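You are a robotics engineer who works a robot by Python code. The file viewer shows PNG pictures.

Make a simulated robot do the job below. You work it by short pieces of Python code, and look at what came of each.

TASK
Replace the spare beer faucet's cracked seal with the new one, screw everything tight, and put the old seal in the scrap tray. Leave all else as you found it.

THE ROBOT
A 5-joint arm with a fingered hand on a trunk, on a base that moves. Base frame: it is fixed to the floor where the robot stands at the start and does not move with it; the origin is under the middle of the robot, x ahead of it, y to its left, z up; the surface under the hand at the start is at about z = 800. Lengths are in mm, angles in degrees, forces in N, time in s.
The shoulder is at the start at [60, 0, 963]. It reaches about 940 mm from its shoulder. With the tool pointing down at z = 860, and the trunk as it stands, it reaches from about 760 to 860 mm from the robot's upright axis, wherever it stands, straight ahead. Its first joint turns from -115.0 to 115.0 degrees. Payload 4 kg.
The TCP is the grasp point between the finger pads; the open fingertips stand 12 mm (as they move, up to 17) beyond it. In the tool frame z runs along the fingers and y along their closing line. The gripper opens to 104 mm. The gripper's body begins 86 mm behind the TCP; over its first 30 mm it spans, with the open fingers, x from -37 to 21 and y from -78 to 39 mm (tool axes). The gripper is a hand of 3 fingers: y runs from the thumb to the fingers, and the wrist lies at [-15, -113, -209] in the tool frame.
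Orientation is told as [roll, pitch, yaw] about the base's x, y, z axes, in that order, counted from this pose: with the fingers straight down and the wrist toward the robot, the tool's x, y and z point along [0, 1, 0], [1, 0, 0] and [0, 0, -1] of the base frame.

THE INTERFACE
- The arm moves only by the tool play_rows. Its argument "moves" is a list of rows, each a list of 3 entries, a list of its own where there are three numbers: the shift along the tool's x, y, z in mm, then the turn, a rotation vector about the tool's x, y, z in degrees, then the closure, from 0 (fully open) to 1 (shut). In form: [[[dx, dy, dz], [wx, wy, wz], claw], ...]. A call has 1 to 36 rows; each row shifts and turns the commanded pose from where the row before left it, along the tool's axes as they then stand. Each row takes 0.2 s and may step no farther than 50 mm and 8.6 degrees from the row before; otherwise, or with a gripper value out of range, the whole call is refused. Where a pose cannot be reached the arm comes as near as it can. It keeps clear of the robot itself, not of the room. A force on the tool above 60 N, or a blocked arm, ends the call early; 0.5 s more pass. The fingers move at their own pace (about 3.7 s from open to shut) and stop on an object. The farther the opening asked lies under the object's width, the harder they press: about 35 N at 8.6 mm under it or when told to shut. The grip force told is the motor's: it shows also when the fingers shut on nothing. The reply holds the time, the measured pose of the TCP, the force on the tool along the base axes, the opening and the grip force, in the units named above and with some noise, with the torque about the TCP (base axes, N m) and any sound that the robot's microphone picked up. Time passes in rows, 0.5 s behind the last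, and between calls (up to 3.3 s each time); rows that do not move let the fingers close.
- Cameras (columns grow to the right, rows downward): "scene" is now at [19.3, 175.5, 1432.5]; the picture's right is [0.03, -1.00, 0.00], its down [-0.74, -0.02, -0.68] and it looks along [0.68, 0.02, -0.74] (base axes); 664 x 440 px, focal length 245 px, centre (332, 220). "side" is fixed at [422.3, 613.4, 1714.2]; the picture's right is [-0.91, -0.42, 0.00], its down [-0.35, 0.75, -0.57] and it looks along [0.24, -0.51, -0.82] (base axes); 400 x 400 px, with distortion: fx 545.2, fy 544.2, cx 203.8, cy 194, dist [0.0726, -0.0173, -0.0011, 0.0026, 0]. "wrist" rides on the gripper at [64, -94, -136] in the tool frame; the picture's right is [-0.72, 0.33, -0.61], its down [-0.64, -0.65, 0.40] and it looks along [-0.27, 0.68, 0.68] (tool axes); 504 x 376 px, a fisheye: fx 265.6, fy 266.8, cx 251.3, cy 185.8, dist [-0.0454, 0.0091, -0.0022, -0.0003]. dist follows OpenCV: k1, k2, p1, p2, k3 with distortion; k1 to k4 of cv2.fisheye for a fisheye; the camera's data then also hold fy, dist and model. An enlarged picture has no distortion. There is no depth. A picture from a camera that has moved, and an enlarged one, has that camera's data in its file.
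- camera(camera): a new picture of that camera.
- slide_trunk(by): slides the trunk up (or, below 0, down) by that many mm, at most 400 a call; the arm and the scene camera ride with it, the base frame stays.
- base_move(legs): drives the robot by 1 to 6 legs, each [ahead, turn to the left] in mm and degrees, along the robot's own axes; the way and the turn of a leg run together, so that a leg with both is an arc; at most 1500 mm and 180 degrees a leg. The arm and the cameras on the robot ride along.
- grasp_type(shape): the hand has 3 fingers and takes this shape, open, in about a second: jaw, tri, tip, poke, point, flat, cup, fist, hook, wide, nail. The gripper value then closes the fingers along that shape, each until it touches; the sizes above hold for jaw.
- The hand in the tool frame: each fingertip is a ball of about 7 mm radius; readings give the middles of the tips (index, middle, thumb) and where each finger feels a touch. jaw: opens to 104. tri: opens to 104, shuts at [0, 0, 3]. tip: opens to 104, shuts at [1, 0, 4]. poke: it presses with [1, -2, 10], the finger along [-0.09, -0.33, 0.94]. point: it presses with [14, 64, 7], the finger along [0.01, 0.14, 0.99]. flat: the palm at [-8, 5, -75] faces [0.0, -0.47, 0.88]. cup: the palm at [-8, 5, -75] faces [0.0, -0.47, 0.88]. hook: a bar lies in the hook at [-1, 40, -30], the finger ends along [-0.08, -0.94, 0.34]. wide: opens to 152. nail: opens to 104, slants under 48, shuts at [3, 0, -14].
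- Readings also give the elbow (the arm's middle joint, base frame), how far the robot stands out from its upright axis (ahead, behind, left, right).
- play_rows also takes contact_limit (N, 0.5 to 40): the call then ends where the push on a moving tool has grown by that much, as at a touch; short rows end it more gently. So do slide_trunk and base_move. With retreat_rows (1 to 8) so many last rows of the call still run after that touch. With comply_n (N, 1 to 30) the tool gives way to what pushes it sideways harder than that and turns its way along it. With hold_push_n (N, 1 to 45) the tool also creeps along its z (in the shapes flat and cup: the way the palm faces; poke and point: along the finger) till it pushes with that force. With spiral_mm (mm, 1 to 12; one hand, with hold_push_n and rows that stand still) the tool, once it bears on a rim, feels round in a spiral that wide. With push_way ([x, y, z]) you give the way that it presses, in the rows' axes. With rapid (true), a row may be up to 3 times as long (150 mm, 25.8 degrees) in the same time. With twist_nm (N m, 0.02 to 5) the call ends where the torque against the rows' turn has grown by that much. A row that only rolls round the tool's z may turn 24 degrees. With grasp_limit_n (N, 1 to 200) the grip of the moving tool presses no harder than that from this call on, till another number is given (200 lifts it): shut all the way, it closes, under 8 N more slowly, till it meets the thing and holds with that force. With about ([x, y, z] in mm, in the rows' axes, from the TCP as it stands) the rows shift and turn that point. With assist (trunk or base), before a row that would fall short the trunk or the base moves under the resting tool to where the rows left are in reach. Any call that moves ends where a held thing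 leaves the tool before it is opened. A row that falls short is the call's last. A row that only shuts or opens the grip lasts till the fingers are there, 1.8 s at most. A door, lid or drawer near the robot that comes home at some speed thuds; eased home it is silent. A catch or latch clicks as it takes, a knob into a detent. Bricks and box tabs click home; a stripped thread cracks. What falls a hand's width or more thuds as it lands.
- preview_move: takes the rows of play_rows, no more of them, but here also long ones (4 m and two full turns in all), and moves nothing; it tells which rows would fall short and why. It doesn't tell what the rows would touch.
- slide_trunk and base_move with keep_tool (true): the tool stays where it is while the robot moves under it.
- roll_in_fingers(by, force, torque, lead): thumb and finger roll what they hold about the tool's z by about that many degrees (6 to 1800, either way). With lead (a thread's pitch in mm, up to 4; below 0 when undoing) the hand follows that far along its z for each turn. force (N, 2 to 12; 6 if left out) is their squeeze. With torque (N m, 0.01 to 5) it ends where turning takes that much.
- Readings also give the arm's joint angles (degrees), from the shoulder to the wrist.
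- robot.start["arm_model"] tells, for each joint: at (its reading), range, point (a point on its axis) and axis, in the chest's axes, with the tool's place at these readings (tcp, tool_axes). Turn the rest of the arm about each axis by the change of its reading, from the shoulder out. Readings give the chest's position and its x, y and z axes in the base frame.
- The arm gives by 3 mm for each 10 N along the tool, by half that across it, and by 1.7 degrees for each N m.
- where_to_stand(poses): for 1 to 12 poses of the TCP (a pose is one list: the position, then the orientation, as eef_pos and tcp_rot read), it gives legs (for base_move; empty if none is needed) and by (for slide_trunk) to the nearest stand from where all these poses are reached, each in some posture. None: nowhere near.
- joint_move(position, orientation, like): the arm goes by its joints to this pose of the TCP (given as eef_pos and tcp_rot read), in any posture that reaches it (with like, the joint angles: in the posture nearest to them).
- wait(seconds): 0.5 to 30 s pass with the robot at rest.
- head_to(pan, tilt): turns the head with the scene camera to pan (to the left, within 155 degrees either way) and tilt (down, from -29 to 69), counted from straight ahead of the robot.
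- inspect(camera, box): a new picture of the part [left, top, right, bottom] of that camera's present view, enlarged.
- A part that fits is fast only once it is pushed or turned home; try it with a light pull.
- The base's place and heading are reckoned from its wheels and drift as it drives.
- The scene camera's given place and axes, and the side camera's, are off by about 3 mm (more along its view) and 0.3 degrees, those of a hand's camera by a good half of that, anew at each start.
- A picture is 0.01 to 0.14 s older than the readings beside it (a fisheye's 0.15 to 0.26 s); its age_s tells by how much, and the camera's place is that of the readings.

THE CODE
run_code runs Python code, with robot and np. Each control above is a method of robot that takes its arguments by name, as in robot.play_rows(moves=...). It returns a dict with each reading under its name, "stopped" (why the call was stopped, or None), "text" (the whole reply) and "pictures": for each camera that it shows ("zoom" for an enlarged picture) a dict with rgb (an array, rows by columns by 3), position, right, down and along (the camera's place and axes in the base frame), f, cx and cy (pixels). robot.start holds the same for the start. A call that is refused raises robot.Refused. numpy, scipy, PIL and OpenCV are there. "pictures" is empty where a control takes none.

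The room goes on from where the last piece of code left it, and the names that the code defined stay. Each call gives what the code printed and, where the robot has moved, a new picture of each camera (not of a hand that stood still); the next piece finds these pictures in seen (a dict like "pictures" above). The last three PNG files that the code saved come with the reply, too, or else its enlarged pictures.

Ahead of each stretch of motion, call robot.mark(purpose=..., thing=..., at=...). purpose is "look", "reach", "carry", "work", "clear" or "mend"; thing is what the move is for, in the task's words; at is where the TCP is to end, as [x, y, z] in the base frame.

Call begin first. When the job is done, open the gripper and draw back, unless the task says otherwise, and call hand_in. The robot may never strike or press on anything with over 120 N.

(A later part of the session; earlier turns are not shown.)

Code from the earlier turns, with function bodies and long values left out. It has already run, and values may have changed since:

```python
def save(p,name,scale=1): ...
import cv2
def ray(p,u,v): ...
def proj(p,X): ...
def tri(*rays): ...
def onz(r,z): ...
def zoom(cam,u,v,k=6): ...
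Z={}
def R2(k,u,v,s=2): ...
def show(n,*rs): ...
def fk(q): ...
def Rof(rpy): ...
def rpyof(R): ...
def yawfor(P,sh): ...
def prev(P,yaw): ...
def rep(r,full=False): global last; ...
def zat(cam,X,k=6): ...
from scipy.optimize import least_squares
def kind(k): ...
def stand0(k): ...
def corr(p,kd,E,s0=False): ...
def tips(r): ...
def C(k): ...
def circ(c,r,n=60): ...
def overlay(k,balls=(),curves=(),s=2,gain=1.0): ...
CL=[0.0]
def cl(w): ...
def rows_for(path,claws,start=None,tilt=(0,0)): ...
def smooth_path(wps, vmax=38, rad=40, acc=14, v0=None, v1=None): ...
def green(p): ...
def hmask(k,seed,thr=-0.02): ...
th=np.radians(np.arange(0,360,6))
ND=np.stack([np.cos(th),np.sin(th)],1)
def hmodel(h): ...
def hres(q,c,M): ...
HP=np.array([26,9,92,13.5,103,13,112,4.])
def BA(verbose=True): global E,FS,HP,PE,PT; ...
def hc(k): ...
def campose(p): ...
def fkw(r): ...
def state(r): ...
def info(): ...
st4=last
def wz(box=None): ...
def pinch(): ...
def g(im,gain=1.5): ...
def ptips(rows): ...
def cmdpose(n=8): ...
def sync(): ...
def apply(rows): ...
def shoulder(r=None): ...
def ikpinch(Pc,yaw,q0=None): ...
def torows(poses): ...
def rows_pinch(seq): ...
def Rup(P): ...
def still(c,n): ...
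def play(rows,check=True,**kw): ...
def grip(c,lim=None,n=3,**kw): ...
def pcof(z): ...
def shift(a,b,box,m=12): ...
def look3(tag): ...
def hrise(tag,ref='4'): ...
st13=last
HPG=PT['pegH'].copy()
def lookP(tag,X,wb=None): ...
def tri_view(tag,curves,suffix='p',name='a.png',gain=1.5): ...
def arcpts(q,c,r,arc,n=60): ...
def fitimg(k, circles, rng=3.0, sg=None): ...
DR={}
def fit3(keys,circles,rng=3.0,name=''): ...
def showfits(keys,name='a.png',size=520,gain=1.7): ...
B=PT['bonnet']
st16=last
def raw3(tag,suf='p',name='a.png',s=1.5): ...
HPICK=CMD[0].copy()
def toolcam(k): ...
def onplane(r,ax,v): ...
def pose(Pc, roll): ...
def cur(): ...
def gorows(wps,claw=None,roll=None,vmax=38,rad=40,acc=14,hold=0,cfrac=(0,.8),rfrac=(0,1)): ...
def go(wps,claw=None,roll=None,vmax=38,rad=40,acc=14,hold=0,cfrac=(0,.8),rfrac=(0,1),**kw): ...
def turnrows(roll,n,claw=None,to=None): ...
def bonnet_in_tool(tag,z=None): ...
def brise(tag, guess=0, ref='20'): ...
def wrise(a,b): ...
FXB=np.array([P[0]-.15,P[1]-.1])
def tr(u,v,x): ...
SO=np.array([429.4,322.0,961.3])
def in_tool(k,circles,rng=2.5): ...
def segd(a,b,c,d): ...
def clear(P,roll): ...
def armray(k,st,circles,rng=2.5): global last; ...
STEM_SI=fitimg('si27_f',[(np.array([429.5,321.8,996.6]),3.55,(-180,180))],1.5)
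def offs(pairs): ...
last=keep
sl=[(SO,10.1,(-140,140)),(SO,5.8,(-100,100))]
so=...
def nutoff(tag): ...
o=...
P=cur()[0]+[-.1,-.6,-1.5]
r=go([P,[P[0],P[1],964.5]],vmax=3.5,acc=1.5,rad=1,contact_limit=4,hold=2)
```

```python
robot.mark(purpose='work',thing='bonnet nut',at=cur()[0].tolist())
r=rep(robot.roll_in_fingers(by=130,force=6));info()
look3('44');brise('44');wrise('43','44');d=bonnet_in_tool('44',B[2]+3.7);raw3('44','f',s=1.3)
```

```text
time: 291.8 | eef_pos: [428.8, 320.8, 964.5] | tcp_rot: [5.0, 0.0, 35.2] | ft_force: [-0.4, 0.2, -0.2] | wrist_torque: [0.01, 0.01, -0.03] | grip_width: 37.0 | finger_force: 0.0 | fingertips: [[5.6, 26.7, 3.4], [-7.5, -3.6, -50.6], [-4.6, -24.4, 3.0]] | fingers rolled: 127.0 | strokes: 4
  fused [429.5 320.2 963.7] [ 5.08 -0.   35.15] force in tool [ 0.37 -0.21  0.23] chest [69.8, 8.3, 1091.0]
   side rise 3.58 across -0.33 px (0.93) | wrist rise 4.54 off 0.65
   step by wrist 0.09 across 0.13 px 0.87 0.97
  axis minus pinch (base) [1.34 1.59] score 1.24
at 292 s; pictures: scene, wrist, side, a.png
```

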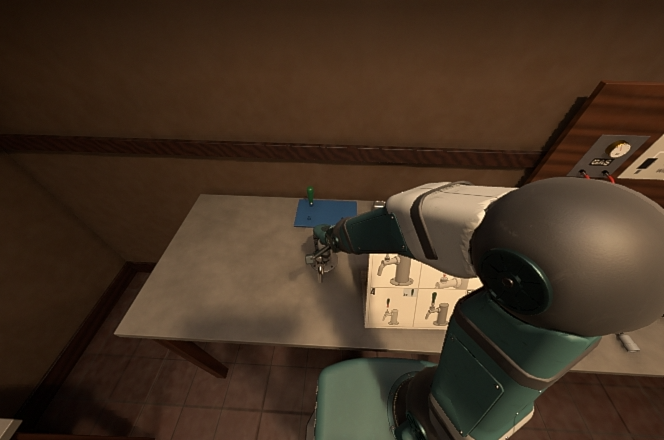

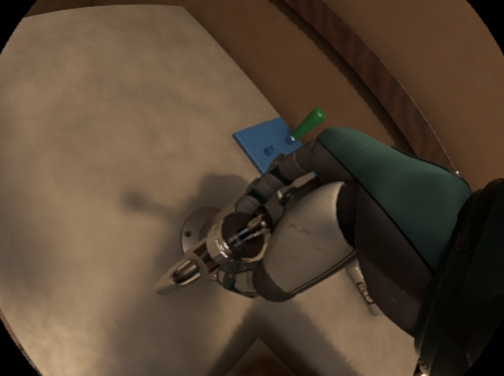

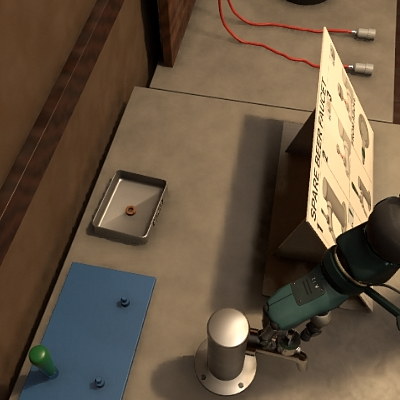

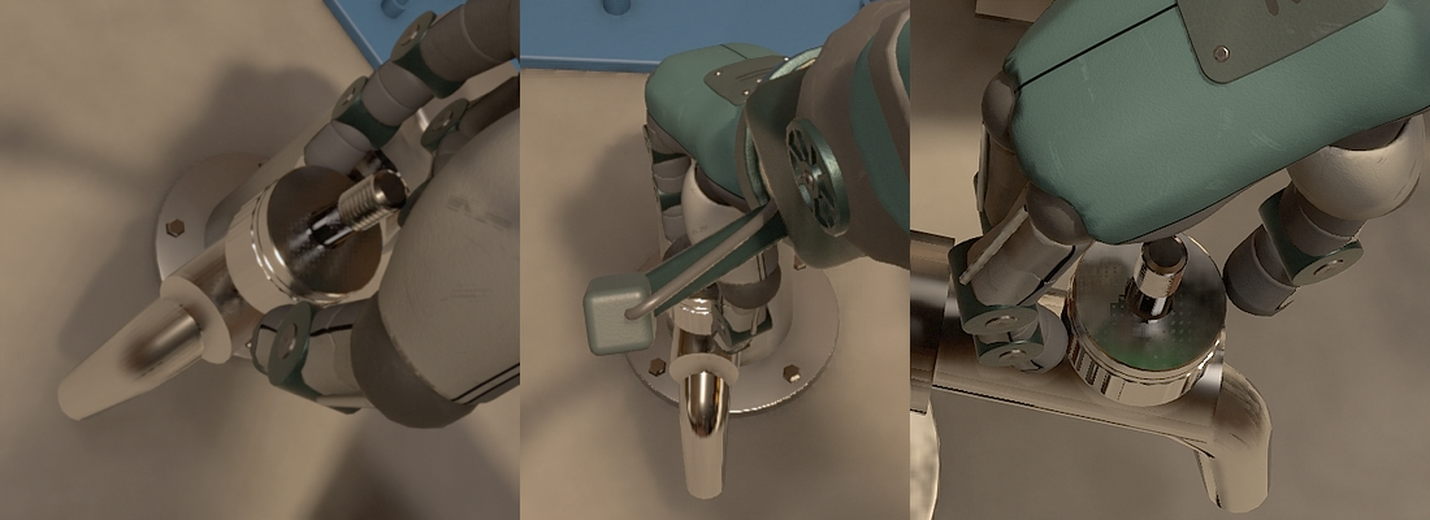

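```python
sync();P=cur()[0]+[.9,1.1,-1.0];CL[0]=cl(39)
play(turnrows(5,1,to=P))
for i in(45,46,47):
    r=rep(robot.roll_in_fingers(by=390,force=7));info()
    look3(str(i));brise(str(i))
    if r['stopped'] and 'hard' in r['stopped']: break
d=bonnet_in_tool(str(i));raw3(str(i),'f',s=1.3)
```

```text
cmd [429.14 320.7  964.27] [ 5.000e+00 -1.000e-02  3.532e+01]
time: 292.3 | eef_pos: [429.3, 322.2, 964.2] | tcp_rot: [5.1, 0.0, 35.2] | ft_force: [-0.1, 0.7, -0.3] | wrist_torque: [0.0, 0.03, 0.03] | grip_width: 39.3 | finger_force: 0.0 | fingertips: [[0.5, 25.8, 4.1], [-8.8, -4.6, -46.8], [-0.2, -26.6, 3.1]] | joints allow a turn about the tool's z of: [0.0, 0.0]
  fused [430.2 321.8 963.7] [5.080e+00 1.000e-02 3.525e+01] force in tool [0.6  0.32 0.35] chest [69.9, 8.3, 1091.0]
time: 317.1 | eef_pos: [428.8, 322.1, 962.6] | tcp_rot: [5.1, 0.0, 35.2] | ft_force: [-0.3, -0.8, -0.7] | mean force: [0.18, -0.12, 0.04] | wrist_torque: [0.0, 0.0, 0.03] | grip_width: 35.2 | finger_force: 0.1 | fingertips: [[6.3, 25.2, 4.6], [-8.4, -2.9, -50.9], [-5.1, -24.4, 3.4]] | fingers rolled: 391.0 | strokes: 11
  fused [430.1 321.3 962.6] [ 5.08 -0.   35.16] force in tool [-0.2   0.08 -0.06] chest [69.8, 8.3, 1091.0]
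   side rise 1.47 across 0.91 px (0.90) | wrist rise 1.17 off 0.19
time: 337.7 | eef_pos: [428.4, 322.4, 962.6] | tcp_rot: [5.1, 0.0, 35.2] | ft_force: [0.4, 0.5, -0.4] | mean force: [-0.61, -0.94, -0.07] | wrist_torque: [0.0, -0.01, 0.02] | grip_width: 38.1 | finger_force: 0.1 | fingertips: [[-0.1, 25.9, 3.7], [-8.2, -4.1, -50.3], [-0.8, -25.4, 2.4]] | fingers rolled: 332.0 | strokes: 9 | stopped: it turns too hard, or the strokes slip, at about 0.29 N m
  fused [429.3 321.6 962.4] [ 5.07  0.1  35.27] force in tool [-0.42 -1.04  0.03] chest [69.7, 8.3, 1091.0]
   side rise -0.19 across -0.71 px (0.94) | wrist rise 1.34 off 0.66
  axis minus pinch (base) [ 0.56 -0.18] score 1.13
at 338 s; pictures: scene, wrist, side, a.png
```

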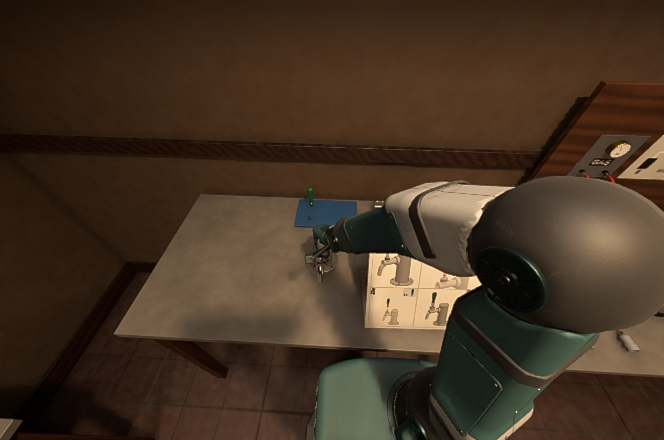

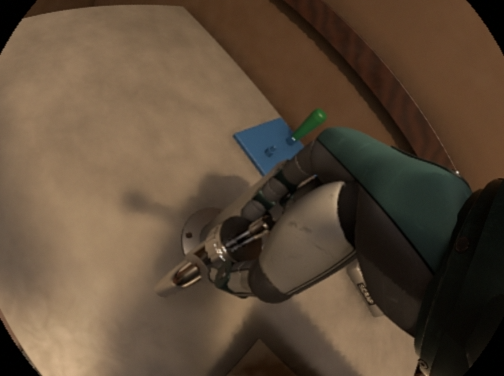

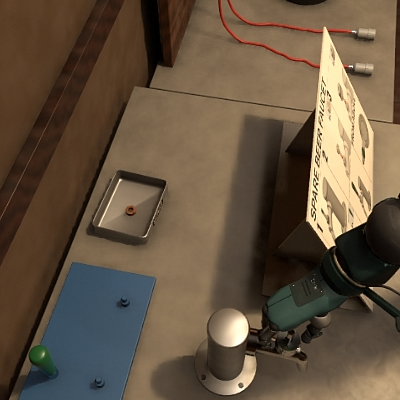

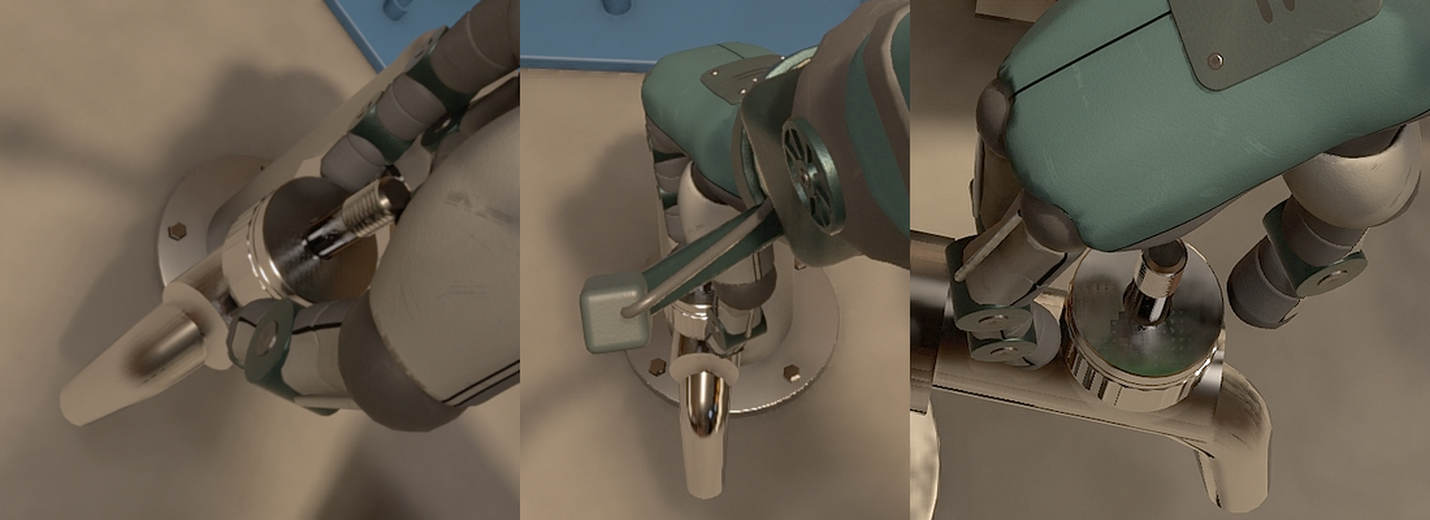

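```python
sync();P=cur()[0]+[.4,-.1,0];CL[0]=cl(38)
def nz(): return zoom('side',288,350,12)
N0=nz()
robot.mark(purpose='work',thing='bonnet nut',at=P.tolist())
play(turnrows(5,1,to=P,claw=cl(36))+still(1.0,4),grasp_limit_n=24)
N1=nz()
play(turnrows(12,4));N2=nz()
save(g(np.hstack([N0['rgb'],N1['rgb'],N2['rgb']])),'a.png',1.5)
```

```text
cmd [430.1  321.8  963.29] [ 5.    0.   35.37]
time: 339.8 | eef_pos: [428.5, 322.6, 962.5] | tcp_rot: [5.1, 0.0, 35.2] | ft_force: [-0.4, 1.6, -0.2] | mean force: [-1.54, 2.07, -0.08] | wrist_torque: [0.03, -0.01, -0.04] | grip_width: 27.9 | finger_force: 18.7 | fingertips: [[1.1, 21.3, 3.7], [-8.8, -2.8, -57.3], [1.2, -21.1, 2.5]] | touch: [[-0.1, 17.1, 4.8], -, [0.0, -15.6, 2.3]] | joints allow a turn about the tool's z of: [0.0, 0.0]
  fused [429.6 321.9 962.5] [ 5.05  0.   35.25] force in tool [ 2.56 -0.06  0.31] chest [69.6, 8.6, 1091.0]
time: 341.0 | eef_pos: [430.3, 322.9, 961.8] | tcp_rot: [11.9, 0.0, 25.7] | ft_force: [-1.2, 1.9, 0.3] | wrist_torque: [0.02, -0.01, 0.04] | grip_width: 25.5 | finger_force: 23.7 | fingertips: [[-0.4, 19.8, 4.0], [-8.8, -2.1, -58.1], [-2.0, -19.8, 2.6]] | touch: [[0.3, 16.8, 3.7], -, [-1.6, -16.0, 2.0]] | joints allow a turn about the tool's z of: [0.0, 0.0]
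  fused [430.5 322.1 962.4] [11.98  0.14 25.69] force in tool [ 2.25 -0.26  0.17] chest [69.8, 8.4, 1091.0]
at 341 s; pictures: scene, wrist, side, a.png
```

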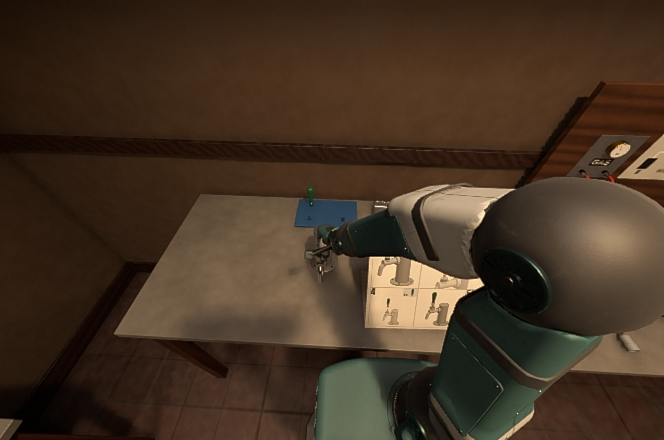

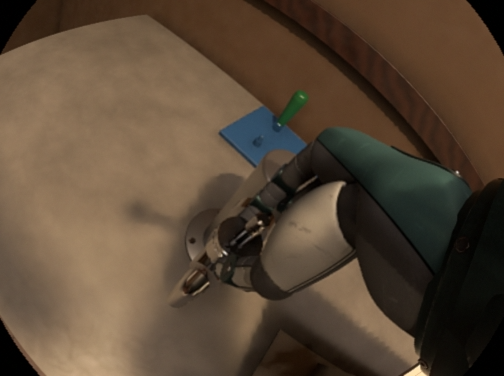

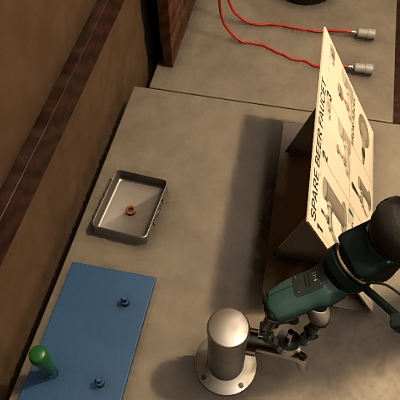

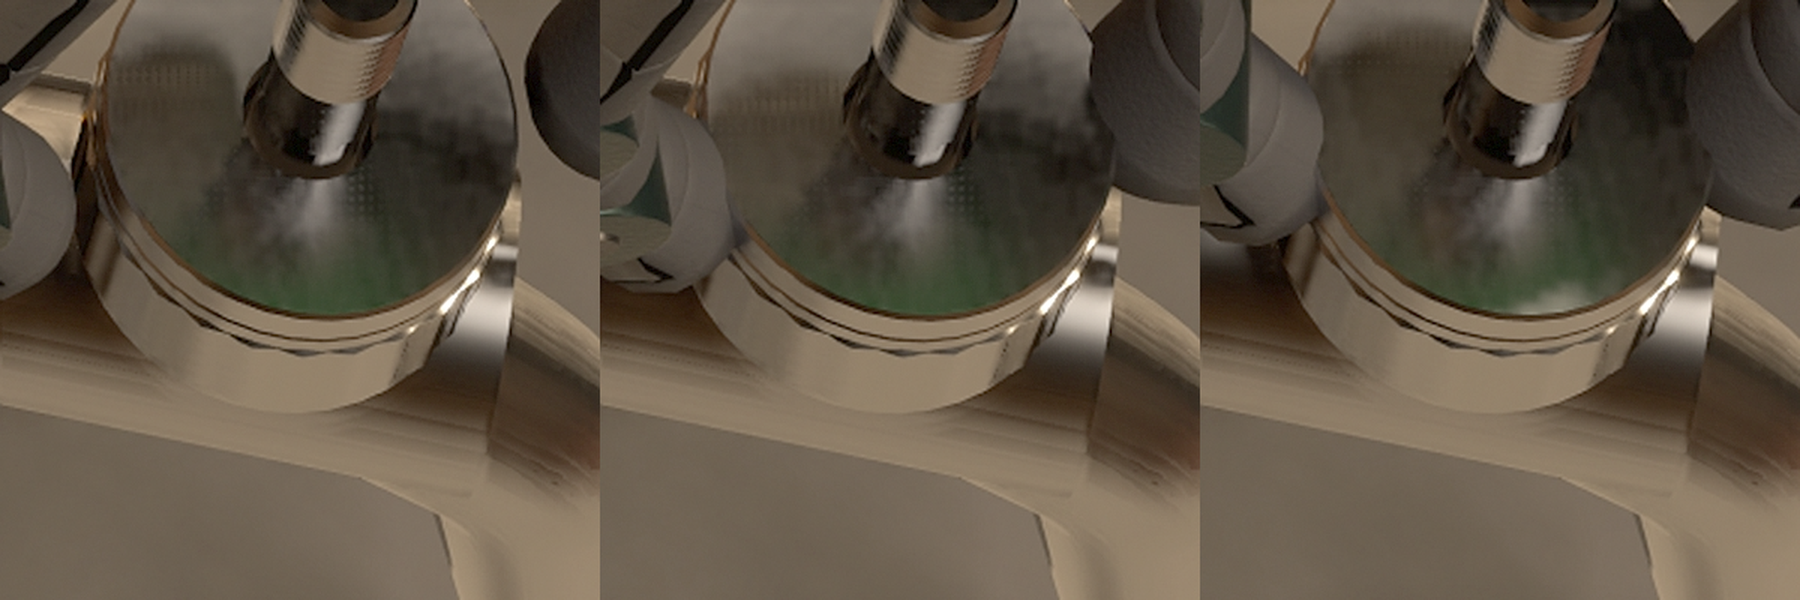

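```python
play(turnrows(16,3));N3=nz()
def unwrap(p,r=16.7,zs=np.linspace(962,953,46),a=np.linspace(35,150,460)):
    q=corr(p,2,E);t=np.radians(a)
    X=np.array([[429.4+r*np.cos(t),322+r*np.sin(t),z+0*t] for z in zs]).transpose(0,2,1).reshape(-1,3)
    u=proj(q,X).reshape(len(zs),len(a),2).astype(np.float32)
    return cv2.remap(p['rgb'],u[...,0]-.5,u[...,1]-.5,cv2.INTER_CUBIC)
save(g(np.vstack([unwrap(p) for p in(Z['si_f'],Z['si14_f'],Z['si18_f'],Z['si19_f'],Z['si20_f'],N0,N1,N2,N3)])),'a.png',2.5)
```

```text
time: 342.0 | eef_pos: [430.3, 323.0, 961.6] | tcp_rot: [15.9, 0.1, 20.7] | ft_force: [-1.9, 0.2, -0.3] | wrist_torque: [-0.05, 0.03, 0.12] | grip_width: 25.7 | finger_force: 24.4 | fingertips: [[-0.4, 19.8, 4.0], [-8.8, -2.1, -58.1], [-3.2, -19.9, 1.5]] | touch: [[0.4, 16.6, 3.7], -, [-2.6, -14.8, 3.3]] | joints allow a turn about the tool's z of: [0.0, 0.0]
  fused [430.3 322.6 962.2] [15.92  0.23 20.74] force in tool [ 0.74 -1.7   0.53] chest [69.5, 8.2, 1091.0]
at 342 s; pictures: scene, wrist, side, a.png
```

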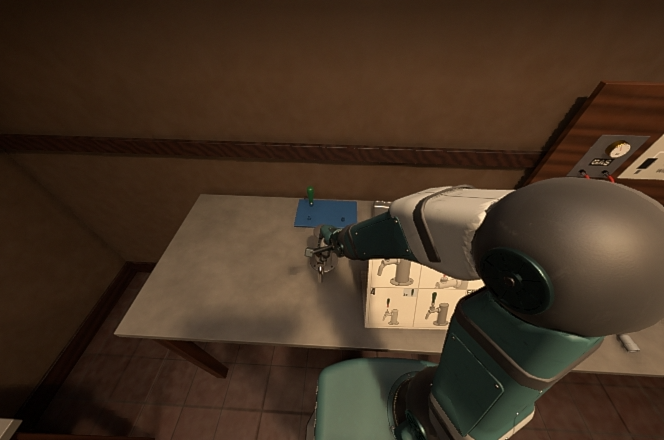

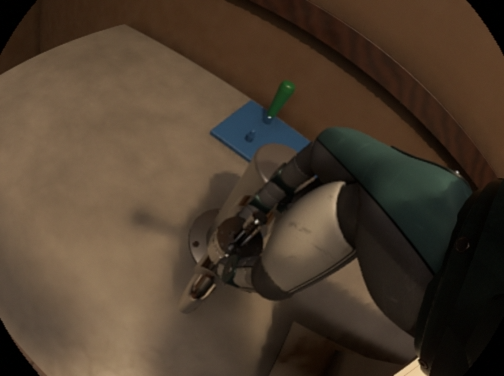

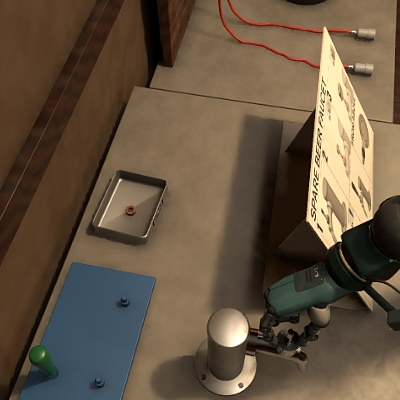

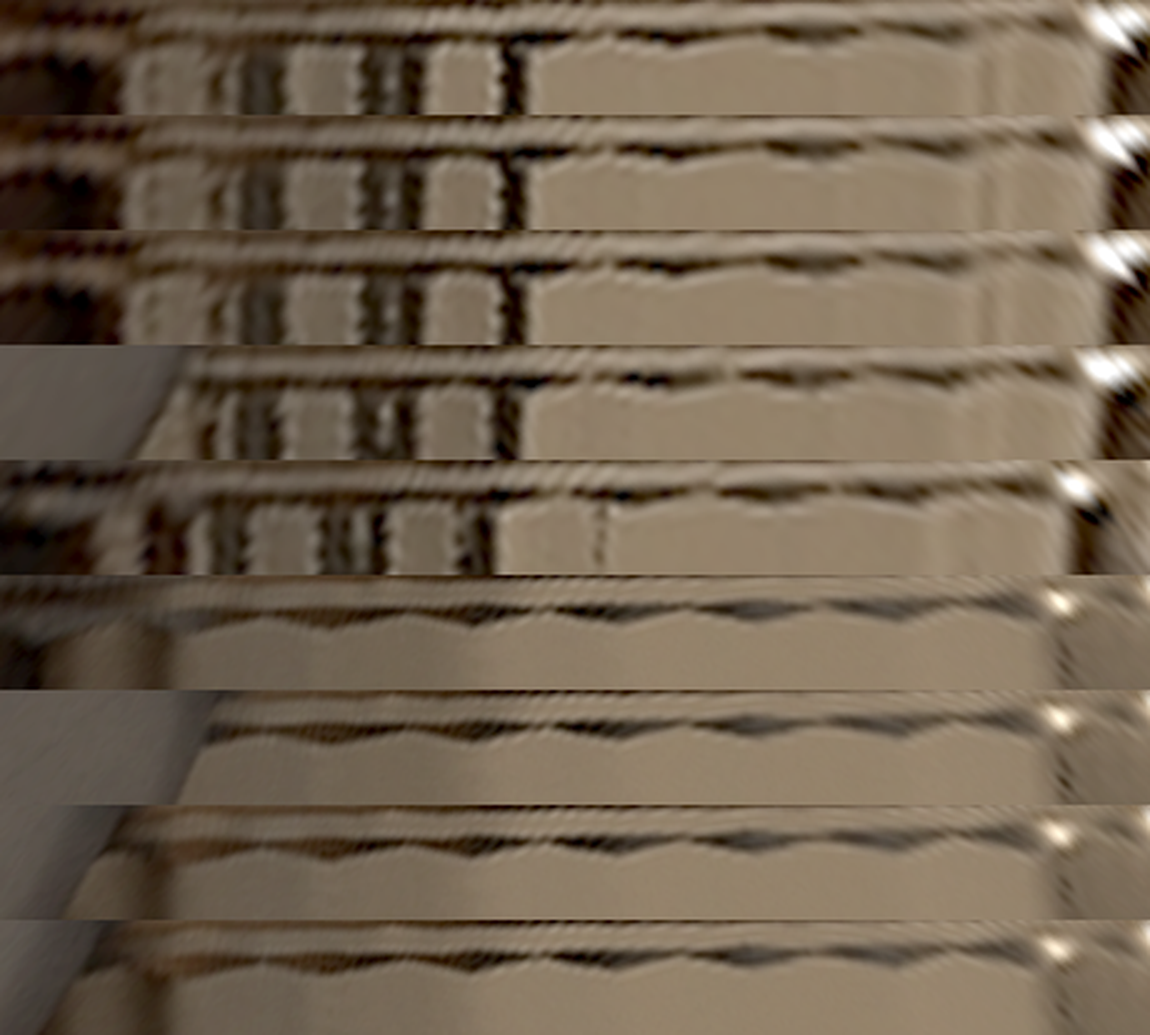

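```python
play(still(cl(40),1)+turnrows(5,3,claw=cl(40),to=P+[0,.1,0]),grasp_limit_n=14)
r=rep(robot.roll_in_fingers(by=60,force=11));info()
N4=nz();look3('48')
save(g(np.vstack([unwrap(p) for p in(Z['si_f'],Z['si46_f'],Z['si48_f'],N0,N3,N4)])),'a.png',2.5)
```

```text
time: 343.8 | eef_pos: [431.1, 322.0, 962.7] | tcp_rot: [4.8, 0.1, 35.4] | ft_force: [0.5, 0.0, -0.6] | wrist_torque: [-0.01, -0.01, 0.02] | grip_width: 41.3 | finger_force: 0.0 | fingertips: [[-0.2, 26.7, 3.9], [-8.9, -4.1, -48.6], [0.0, -28.1, 3.5]] | joints allow a turn about the tool's z of: [0.0, 0.0]
  fused [431.9 321.4 962.7] [ 4.87  0.18 35.29] force in tool [-0.34  0.41  0.57] chest [69.8, 8.3, 1091.0]
time: 350.9 | eef_pos: [430.5, 322.0, 963.3] | tcp_rot: [4.9, 0.1, 35.3] | ft_force: [-0.2, 0.9, 0.0] | mean force: [1.01, -0.36, -0.03] | wrist_torque: [-0.03, -0.01, 0.03] | grip_width: 39.7 | finger_force: 0.1 | fingertips: [[3.1, 25.1, 3.6], [-8.8, -3.5, -49.4], [-3.9, -27.9, 1.1]] | fingers rolled: 39.0 | strokes: 2 | stopped: it turns too hard, or the strokes slip, at about 0.35 N m
  fused [431.1 321.6 962.7] [ 5.    0.19 35.24] force in tool [-0.88  0.62 -0.05] chest [69.8, 8.3, 1091.0]
at 351 s; pictures: scene, wrist, side, a.png
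```

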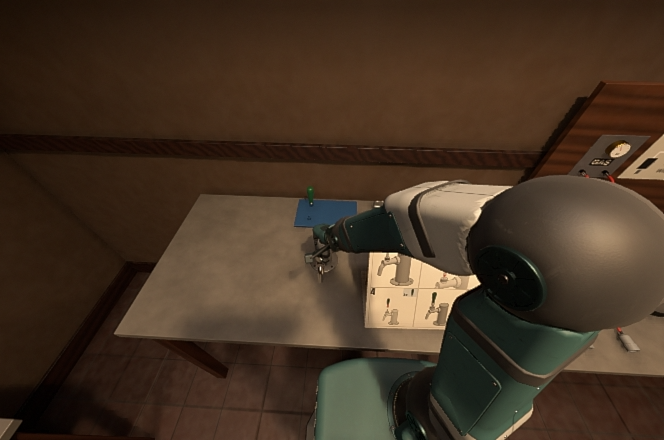

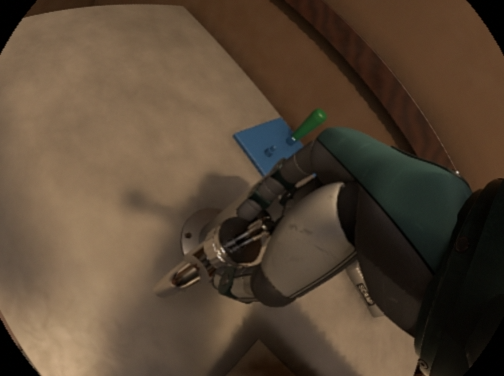

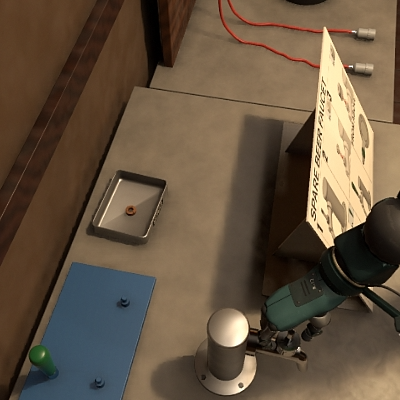

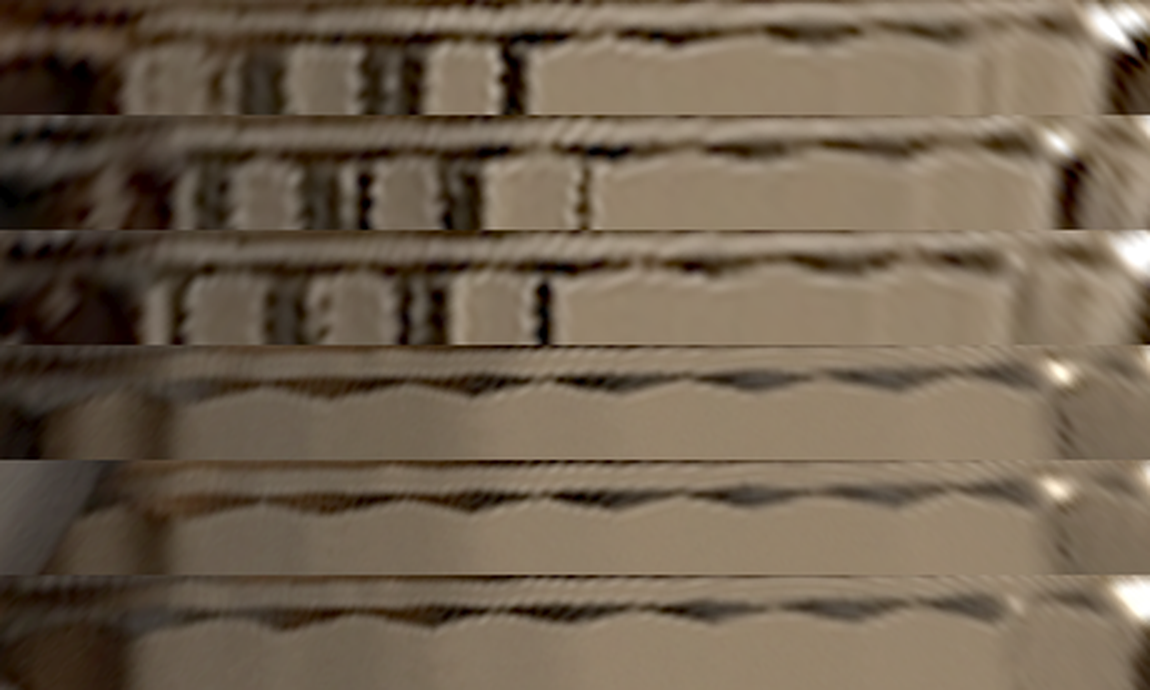

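```python
sync();P=cur()[0];CL[0]=cl(41)
robot.mark(purpose='clear',thing='bonnet nut',at=[P[0],P[1],1030])
play(still(cl(44),1),check=False)
robot.mark(purpose='reach',thing='faucet handle',at=HPICK.tolist())
go([[P[0],P[1],1055],[600,400,1040],[HPICK[0],HPICK[1],990],[HPICK[0],HPICK[1],930]],claw=cl(46),roll=0,rfrac=(.25,.8),rad=[36,70,45],acc=10,hold=2)
st49=last;Z['wr49_f']=wz();Z['sc49_f']=zoom('scene',322,252,6);Z['si49_f']=zoom('side',292,333,5)
Z['si49_p']=zat('side',HPG+[0,0,10],8)
print(shift(Z['si16_p'],Z['si49_p'],(45,100,110,200),20),shift(Z['si16_p'],Z['si49_p'],(170,200,275,275),20))
save(g(np.hstack([Z['wr49_f']['rgb'][50:450,:400],Z['si16_p']['rgb'],Z['si49_p']['rgb']])),'a.png',1.3)
save(g(np.hstack([Z['si14_f']['rgb'][150:350,90:290],Z['si49_f']['rgb'][150:350,90:290],Z['sc49_f']['rgb'][150:350,230:430]]),1.1),'b.png',2.3)
```

```text
cmd [430.73 321.82 963.26] [ 5.000e+00 -1.000e-02  3.533e+01]
time: 351.4 | eef_pos: [431.0, 321.6, 963.4] | tcp_rot: [4.9, 0.1, 35.2] | ft_force: [-0.9, 0.2, 1.2] | mean force: [-0.01, 0.2, -0.1] | wrist_torque: [0.01, -0.01, -0.02] | grip_width: 41.2 | finger_force: 0.1 | fingertips: [[0.1, 28.8, 3.4], [-9.0, -3.8, -48.0], [-0.6, -29.1, 3.4]] | joints allow a turn about the tool's z of: [0.0, 0.0]
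  fused [431.7 321.  962.7] [ 4.94  0.18 35.22] force in tool [0.16 0.11 0.11] chest [69.8, 8.2, 1091.0]
time: 355.3 | eef_pos: [759.4, 475.8, 929.0] | tcp_rot: [0.1, 0.0, 34.4] | ft_force: [0.3, -0.7, 0.3] | mean force: [-0.08, 0.14, 0.45] | wrist_torque: [0.01, 0.01, 0.02] | grip_width: 44.3 | finger_force: 0.0 | fingertips: [[0.2, 30.3, 4.1], [-9.0, -3.8, -48.0], [-0.9, -30.7, 3.0]] | joints allow a turn about the tool's z of: [0.0, 0.0]
  fused [759.7 476.1 928.6] [6.000e-02 1.000e-02 3.447e+01] force in tool [ 0.16  0.01 -0.45] chest [69.8, 8.3, 1091.0]
(array([2.25, 2.25]), 0.768730878829956) (array([-1.  ,  0.25]), 0.9811508059501648)
at 355 s; pictures: scene, wrist, side, a.png, b.png
```

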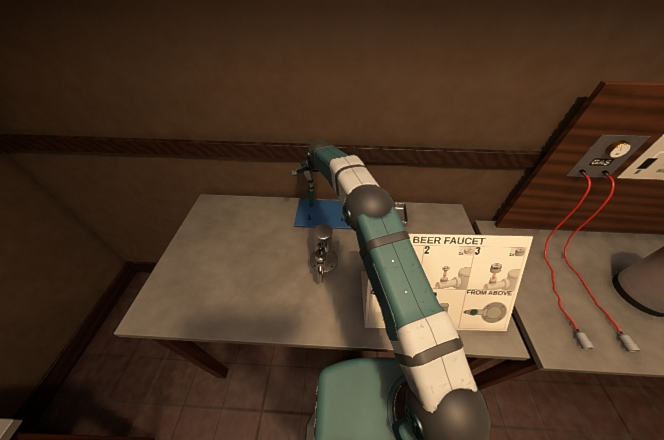

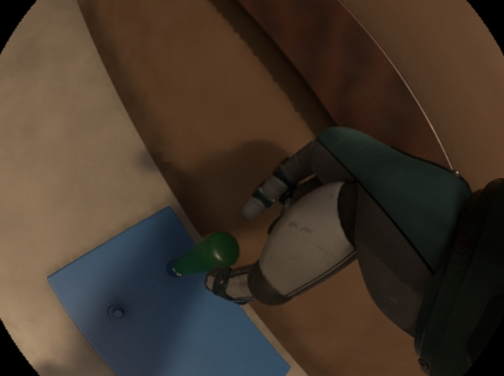

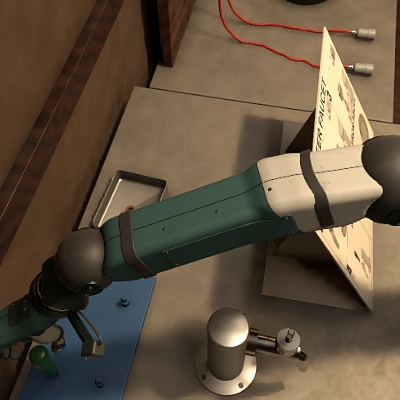

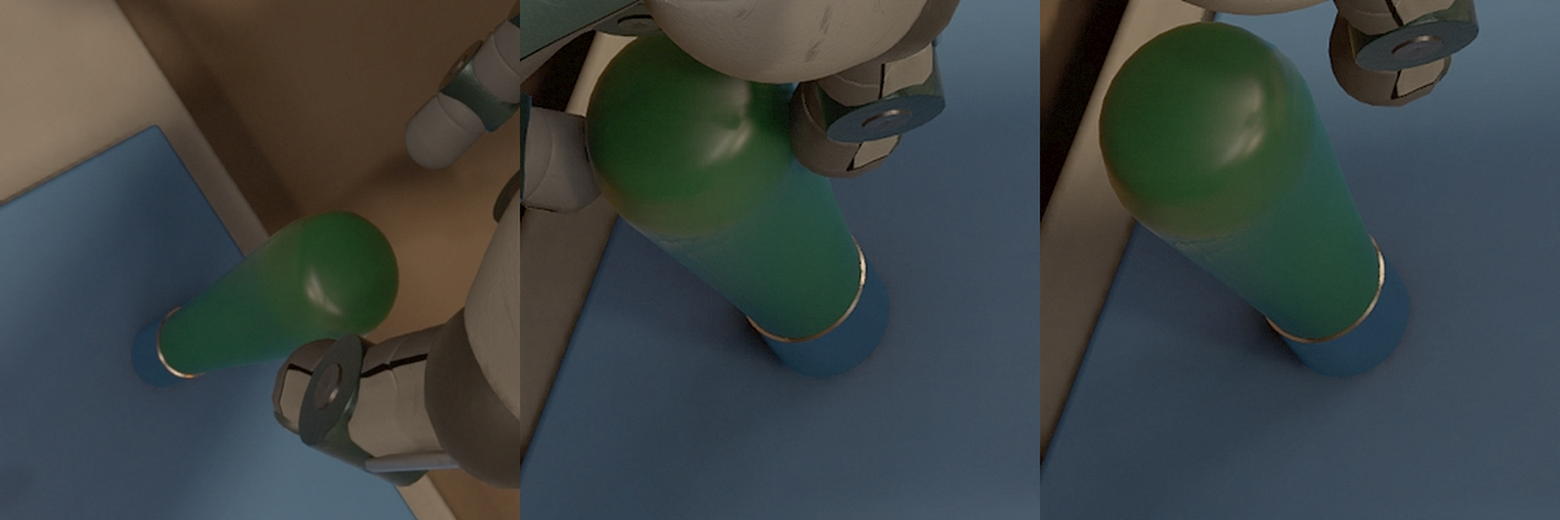

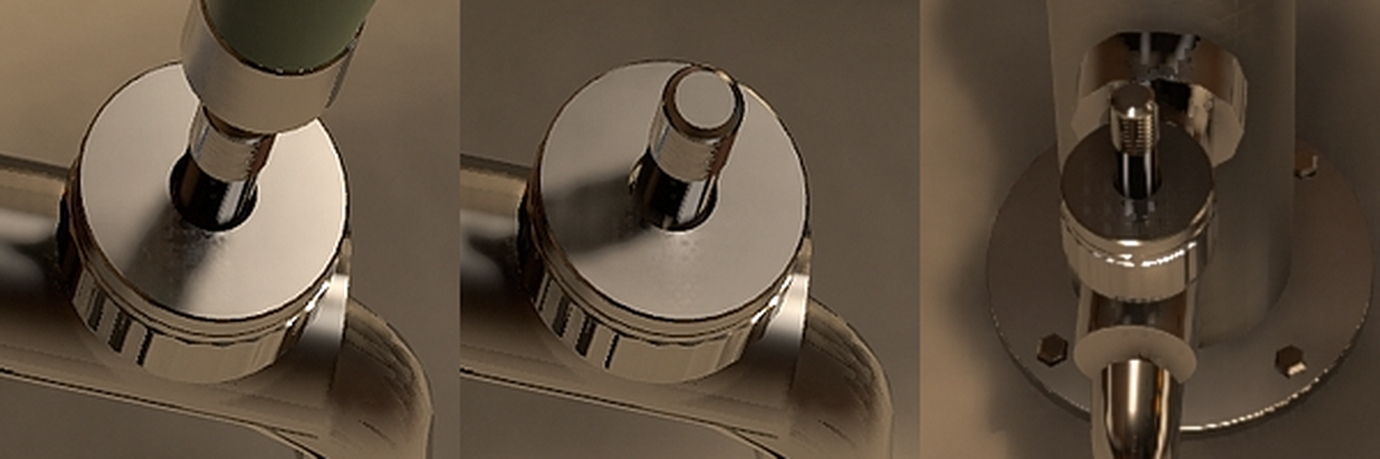

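```python
P=cur()[0]+[.7,-.5,0];P[2]=900.5
go([P],vmax=10,acc=6,claw=cl(38),hold=2)
Z['wr50_f']=wz()
def handle_off(k,ztop):
    # centre of the handle's dome against the pinch, from its upper outline in the wrist picture
    p,R=state(last);q=toolcam(k);c=hmask(k,(600,480),0.03)
    M=hmodel(HP)-[0,0,HP[6]];M=M[M[:,2]>-25]
    use=(np.degrees(th)>=250)|(np.degrees(th)<=12)
    def f(x):
        u=proj(q,(M+[x[0],x[1],ztop]-[0,0,p[2]])@R)*2
        return ((u@ND.T).max(0)-(c@ND.T).max(0))[use]
    s=least_squares(f,[0,0]);t=R.T@np.r_[s.x,0];print('  dome in tool',t[:2].round(2),'rms px',np.sqrt((s.fun**2).mean()).round(2));return t[:2]
keep=last
last=st4;handle_off('wr4_f',B[2]+HP[6]);last=st13;handle_off('wr13_f',B[2]+HP[6]+6.4);last=st16;t16=handle_off('wr16_f',912.6);last=keep
t=handle_off('wr50_f',912.6)
if abs(t[0]-t16[0])<.9 and abs(t[1]-t16[1])<1.3:
    grip(1.0,7,n=2);st50=last;Z['wr50_f']=wz();handle_off('wr50_f',912.6)
save(g(np.hstack([Z['wr16_f']['rgb'],Z['wr50_f']['rgb']])),'a.png',1.1)
```

```text
time: 356.8 | eef_pos: [759.6, 474.6, 899.2] | tcp_rot: [0.0, 0.0, 34.4] | ft_force: [0.6, 0.2, -1.1] | mean force: [-0.28, -0.35, -0.27] | wrist_torque: [-0.03, -0.02, 0.01] | grip_width: 36.2 | finger_force: 0.0 | fingertips: [[0.0, 25.8, 4.0], [-9.1, -4.5, -47.3], [-0.4, -27.6, 2.8]] | joints allow a turn about the tool's z of: [0.0, 0.0]
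  fused [760.7 475.2 899.5] [-1.000e-02 -1.000e-01  3.445e+01] force in tool [-0.13 -0.43  0.27] chest [69.8, 8.3, 1091.0]
  dome in tool [-16.98 125.8 ] rms px 67.31
  dome in tool [-16.86 125.46] rms px 67.3
  dome in tool [-16.96 125.73] rms px 67.31
  dome in tool [-17.3  126.69] rms px 67.34
time: 358.3 | eef_pos: [759.7, 474.7, 899.0] | tcp_rot: [0.0, 0.0, 34.4] | ft_force: [0.0, -0.7, -0.2] | mean force: [-0.01, -0.1, 0.03] | wrist_torque: [0.0, -0.03, -0.02] | grip_width: 27.7 | finger_force: 7.1 | fingertips: [[-0.1, 19.8, 3.8], [-8.4, -5.1, -53.1], [0.0, -20.5, 2.9]] | touch: [[0.1, 14.5, 3.7], -, [0.1, -14.2, 2.8]] | joints allow a turn about the tool's z of: [0.0, 0.0]
  fused [760.8 475.2 899.4] [-0.   -0.09 34.45] force in tool [-0.08 -0.06 -0.03] chest [69.9, 8.3, 1091.0]
  dome in tool [-17.21 126.46] rms px 67.33
at 358 s; pictures: scene, wrist, side, a.png
```

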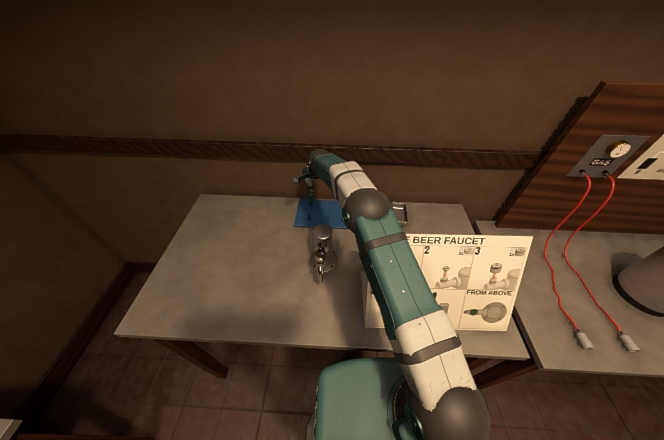

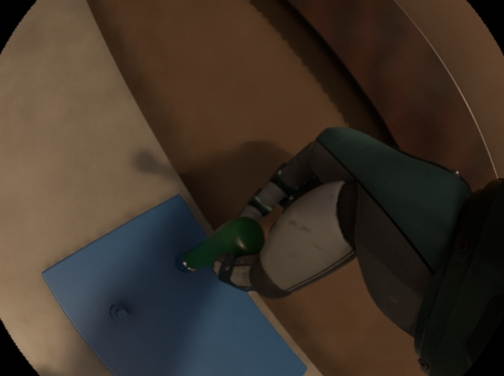

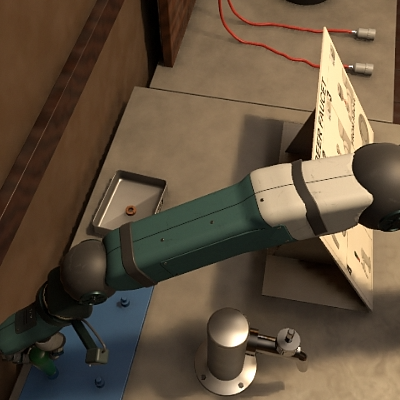

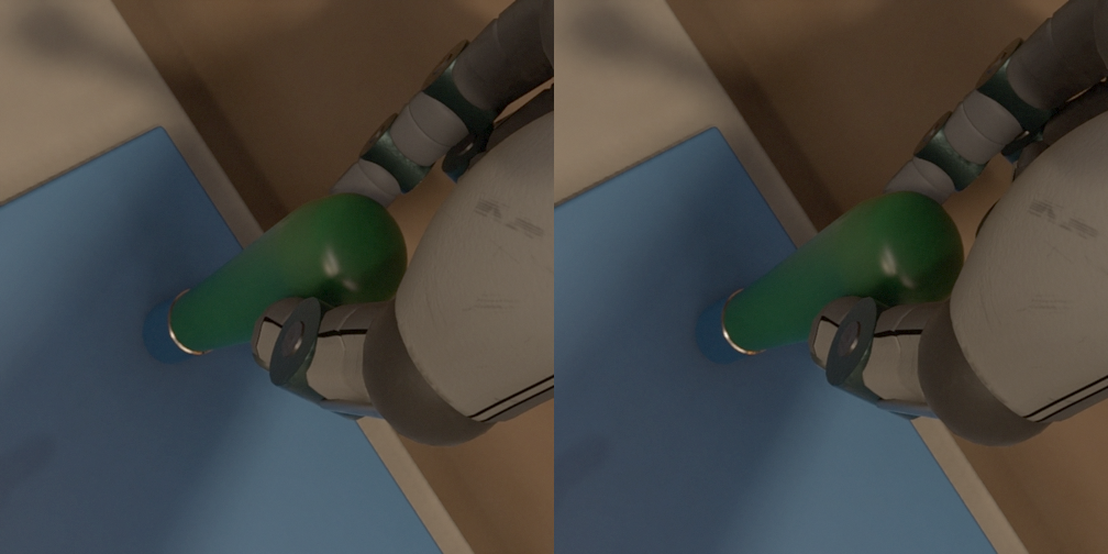

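```python
P=cur()[0]
robot.mark(purpose='carry',thing='faucet handle',at=[429.3,322.3,1075])
r=go([P+[0,0,20]],vmax=5,acc=4,contact_limit=4)
if not r['stopped']:
    go([[P[0]-1,P[1]-.5,985],[620,410,1090],[429.0,322.6,1122],[429.0,322.6,1092]],vmax=34,acc=8,rad=[40,70,22],hold=3)
    st51=last;lookP('51',[429.4,322,995]);raw3('51',s=1.5)
def hoff(tag):
    z=state(last)[0][2]-88.5;T=np.array([429.5,322,z]);K=['wr%s_p'%tag,'sc%s_p'%tag,'si%s_p'%tag]
    for k in K: DR[k]=[]
    X,rs=fit3(K,[(T,9.4,(-85,85))],3,'ferrule')
    Xb,rb=fit3(K,[(B,16.3,(-120,120)),(B,5.5,(-90,90))],2.5,'nut')
    o=offs(zip(rs,rb));showfits(K,'b.png',size=500);return o
o=hoff('51')
```

```text
time: 359.9 | eef_pos: [761.1, 475.3, 919.6] | tcp_rot: [0.0, 0.0, 34.4] | ft_force: [-0.9, 0.4, -0.5] | wrist_torque: [0.02, -0.03, -0.02] | grip_width: 27.7 | finger_force: 6.5 | fingertips: [[-0.1, 19.8, 3.8], [-9.0, -2.1, -58.2], [-0.1, -19.8, 1.7]] | touch: [[0.1, 14.7, 2.6], -, [0.3, -14.5, 1.8]] | joints allow a turn about the tool's z of: [0.0, 0.0]
  fused [761.7 474.6 919.4] [-0.   -0.09 34.35] force in tool [ 0.84 -0.52  0.5 ] chest [69.9, 8.4, 1091.0]
time: 364.6 | eef_pos: [429.3, 321.5, 1090.9] | tcp_rot: [0.2, 0.0, 42.4] | ft_force: [0.3, -0.1, -0.1] | mean force: [0.0, 0.16, -0.79] | wrist_torque: [0.0, 0.0, 0.05] | grip_width: 27.7 | finger_force: 6.9 | fingertips: [[-0.1, 19.8, 3.8], [-9.0, -2.1, -58.2], [-0.1, -19.8, 1.7]] | touch: [[-0.1, 14.7, 2.4], -, [-0.4, -14.1, 1.7]] | joints allow a turn about the tool's z of: [0.0, 0.0]
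  fused [ 429.5  321.4 1090.8] [ 0.18  0.1  42.41] force in tool [0.12 0.11 0.79] chest [69.8, 8.3, 1091.0]
ferrule [ 428.06  322.13 1004.52] [0.59 0.5  0.1 ]
nut [429.77 321.99 966.73] [0.76 0.74 0.12]
  across [ 0.44  0.52 -1.73] offset [-1.71  0.08]
at 365 s; pictures: scene, wrist, side, a.png, b.png
```

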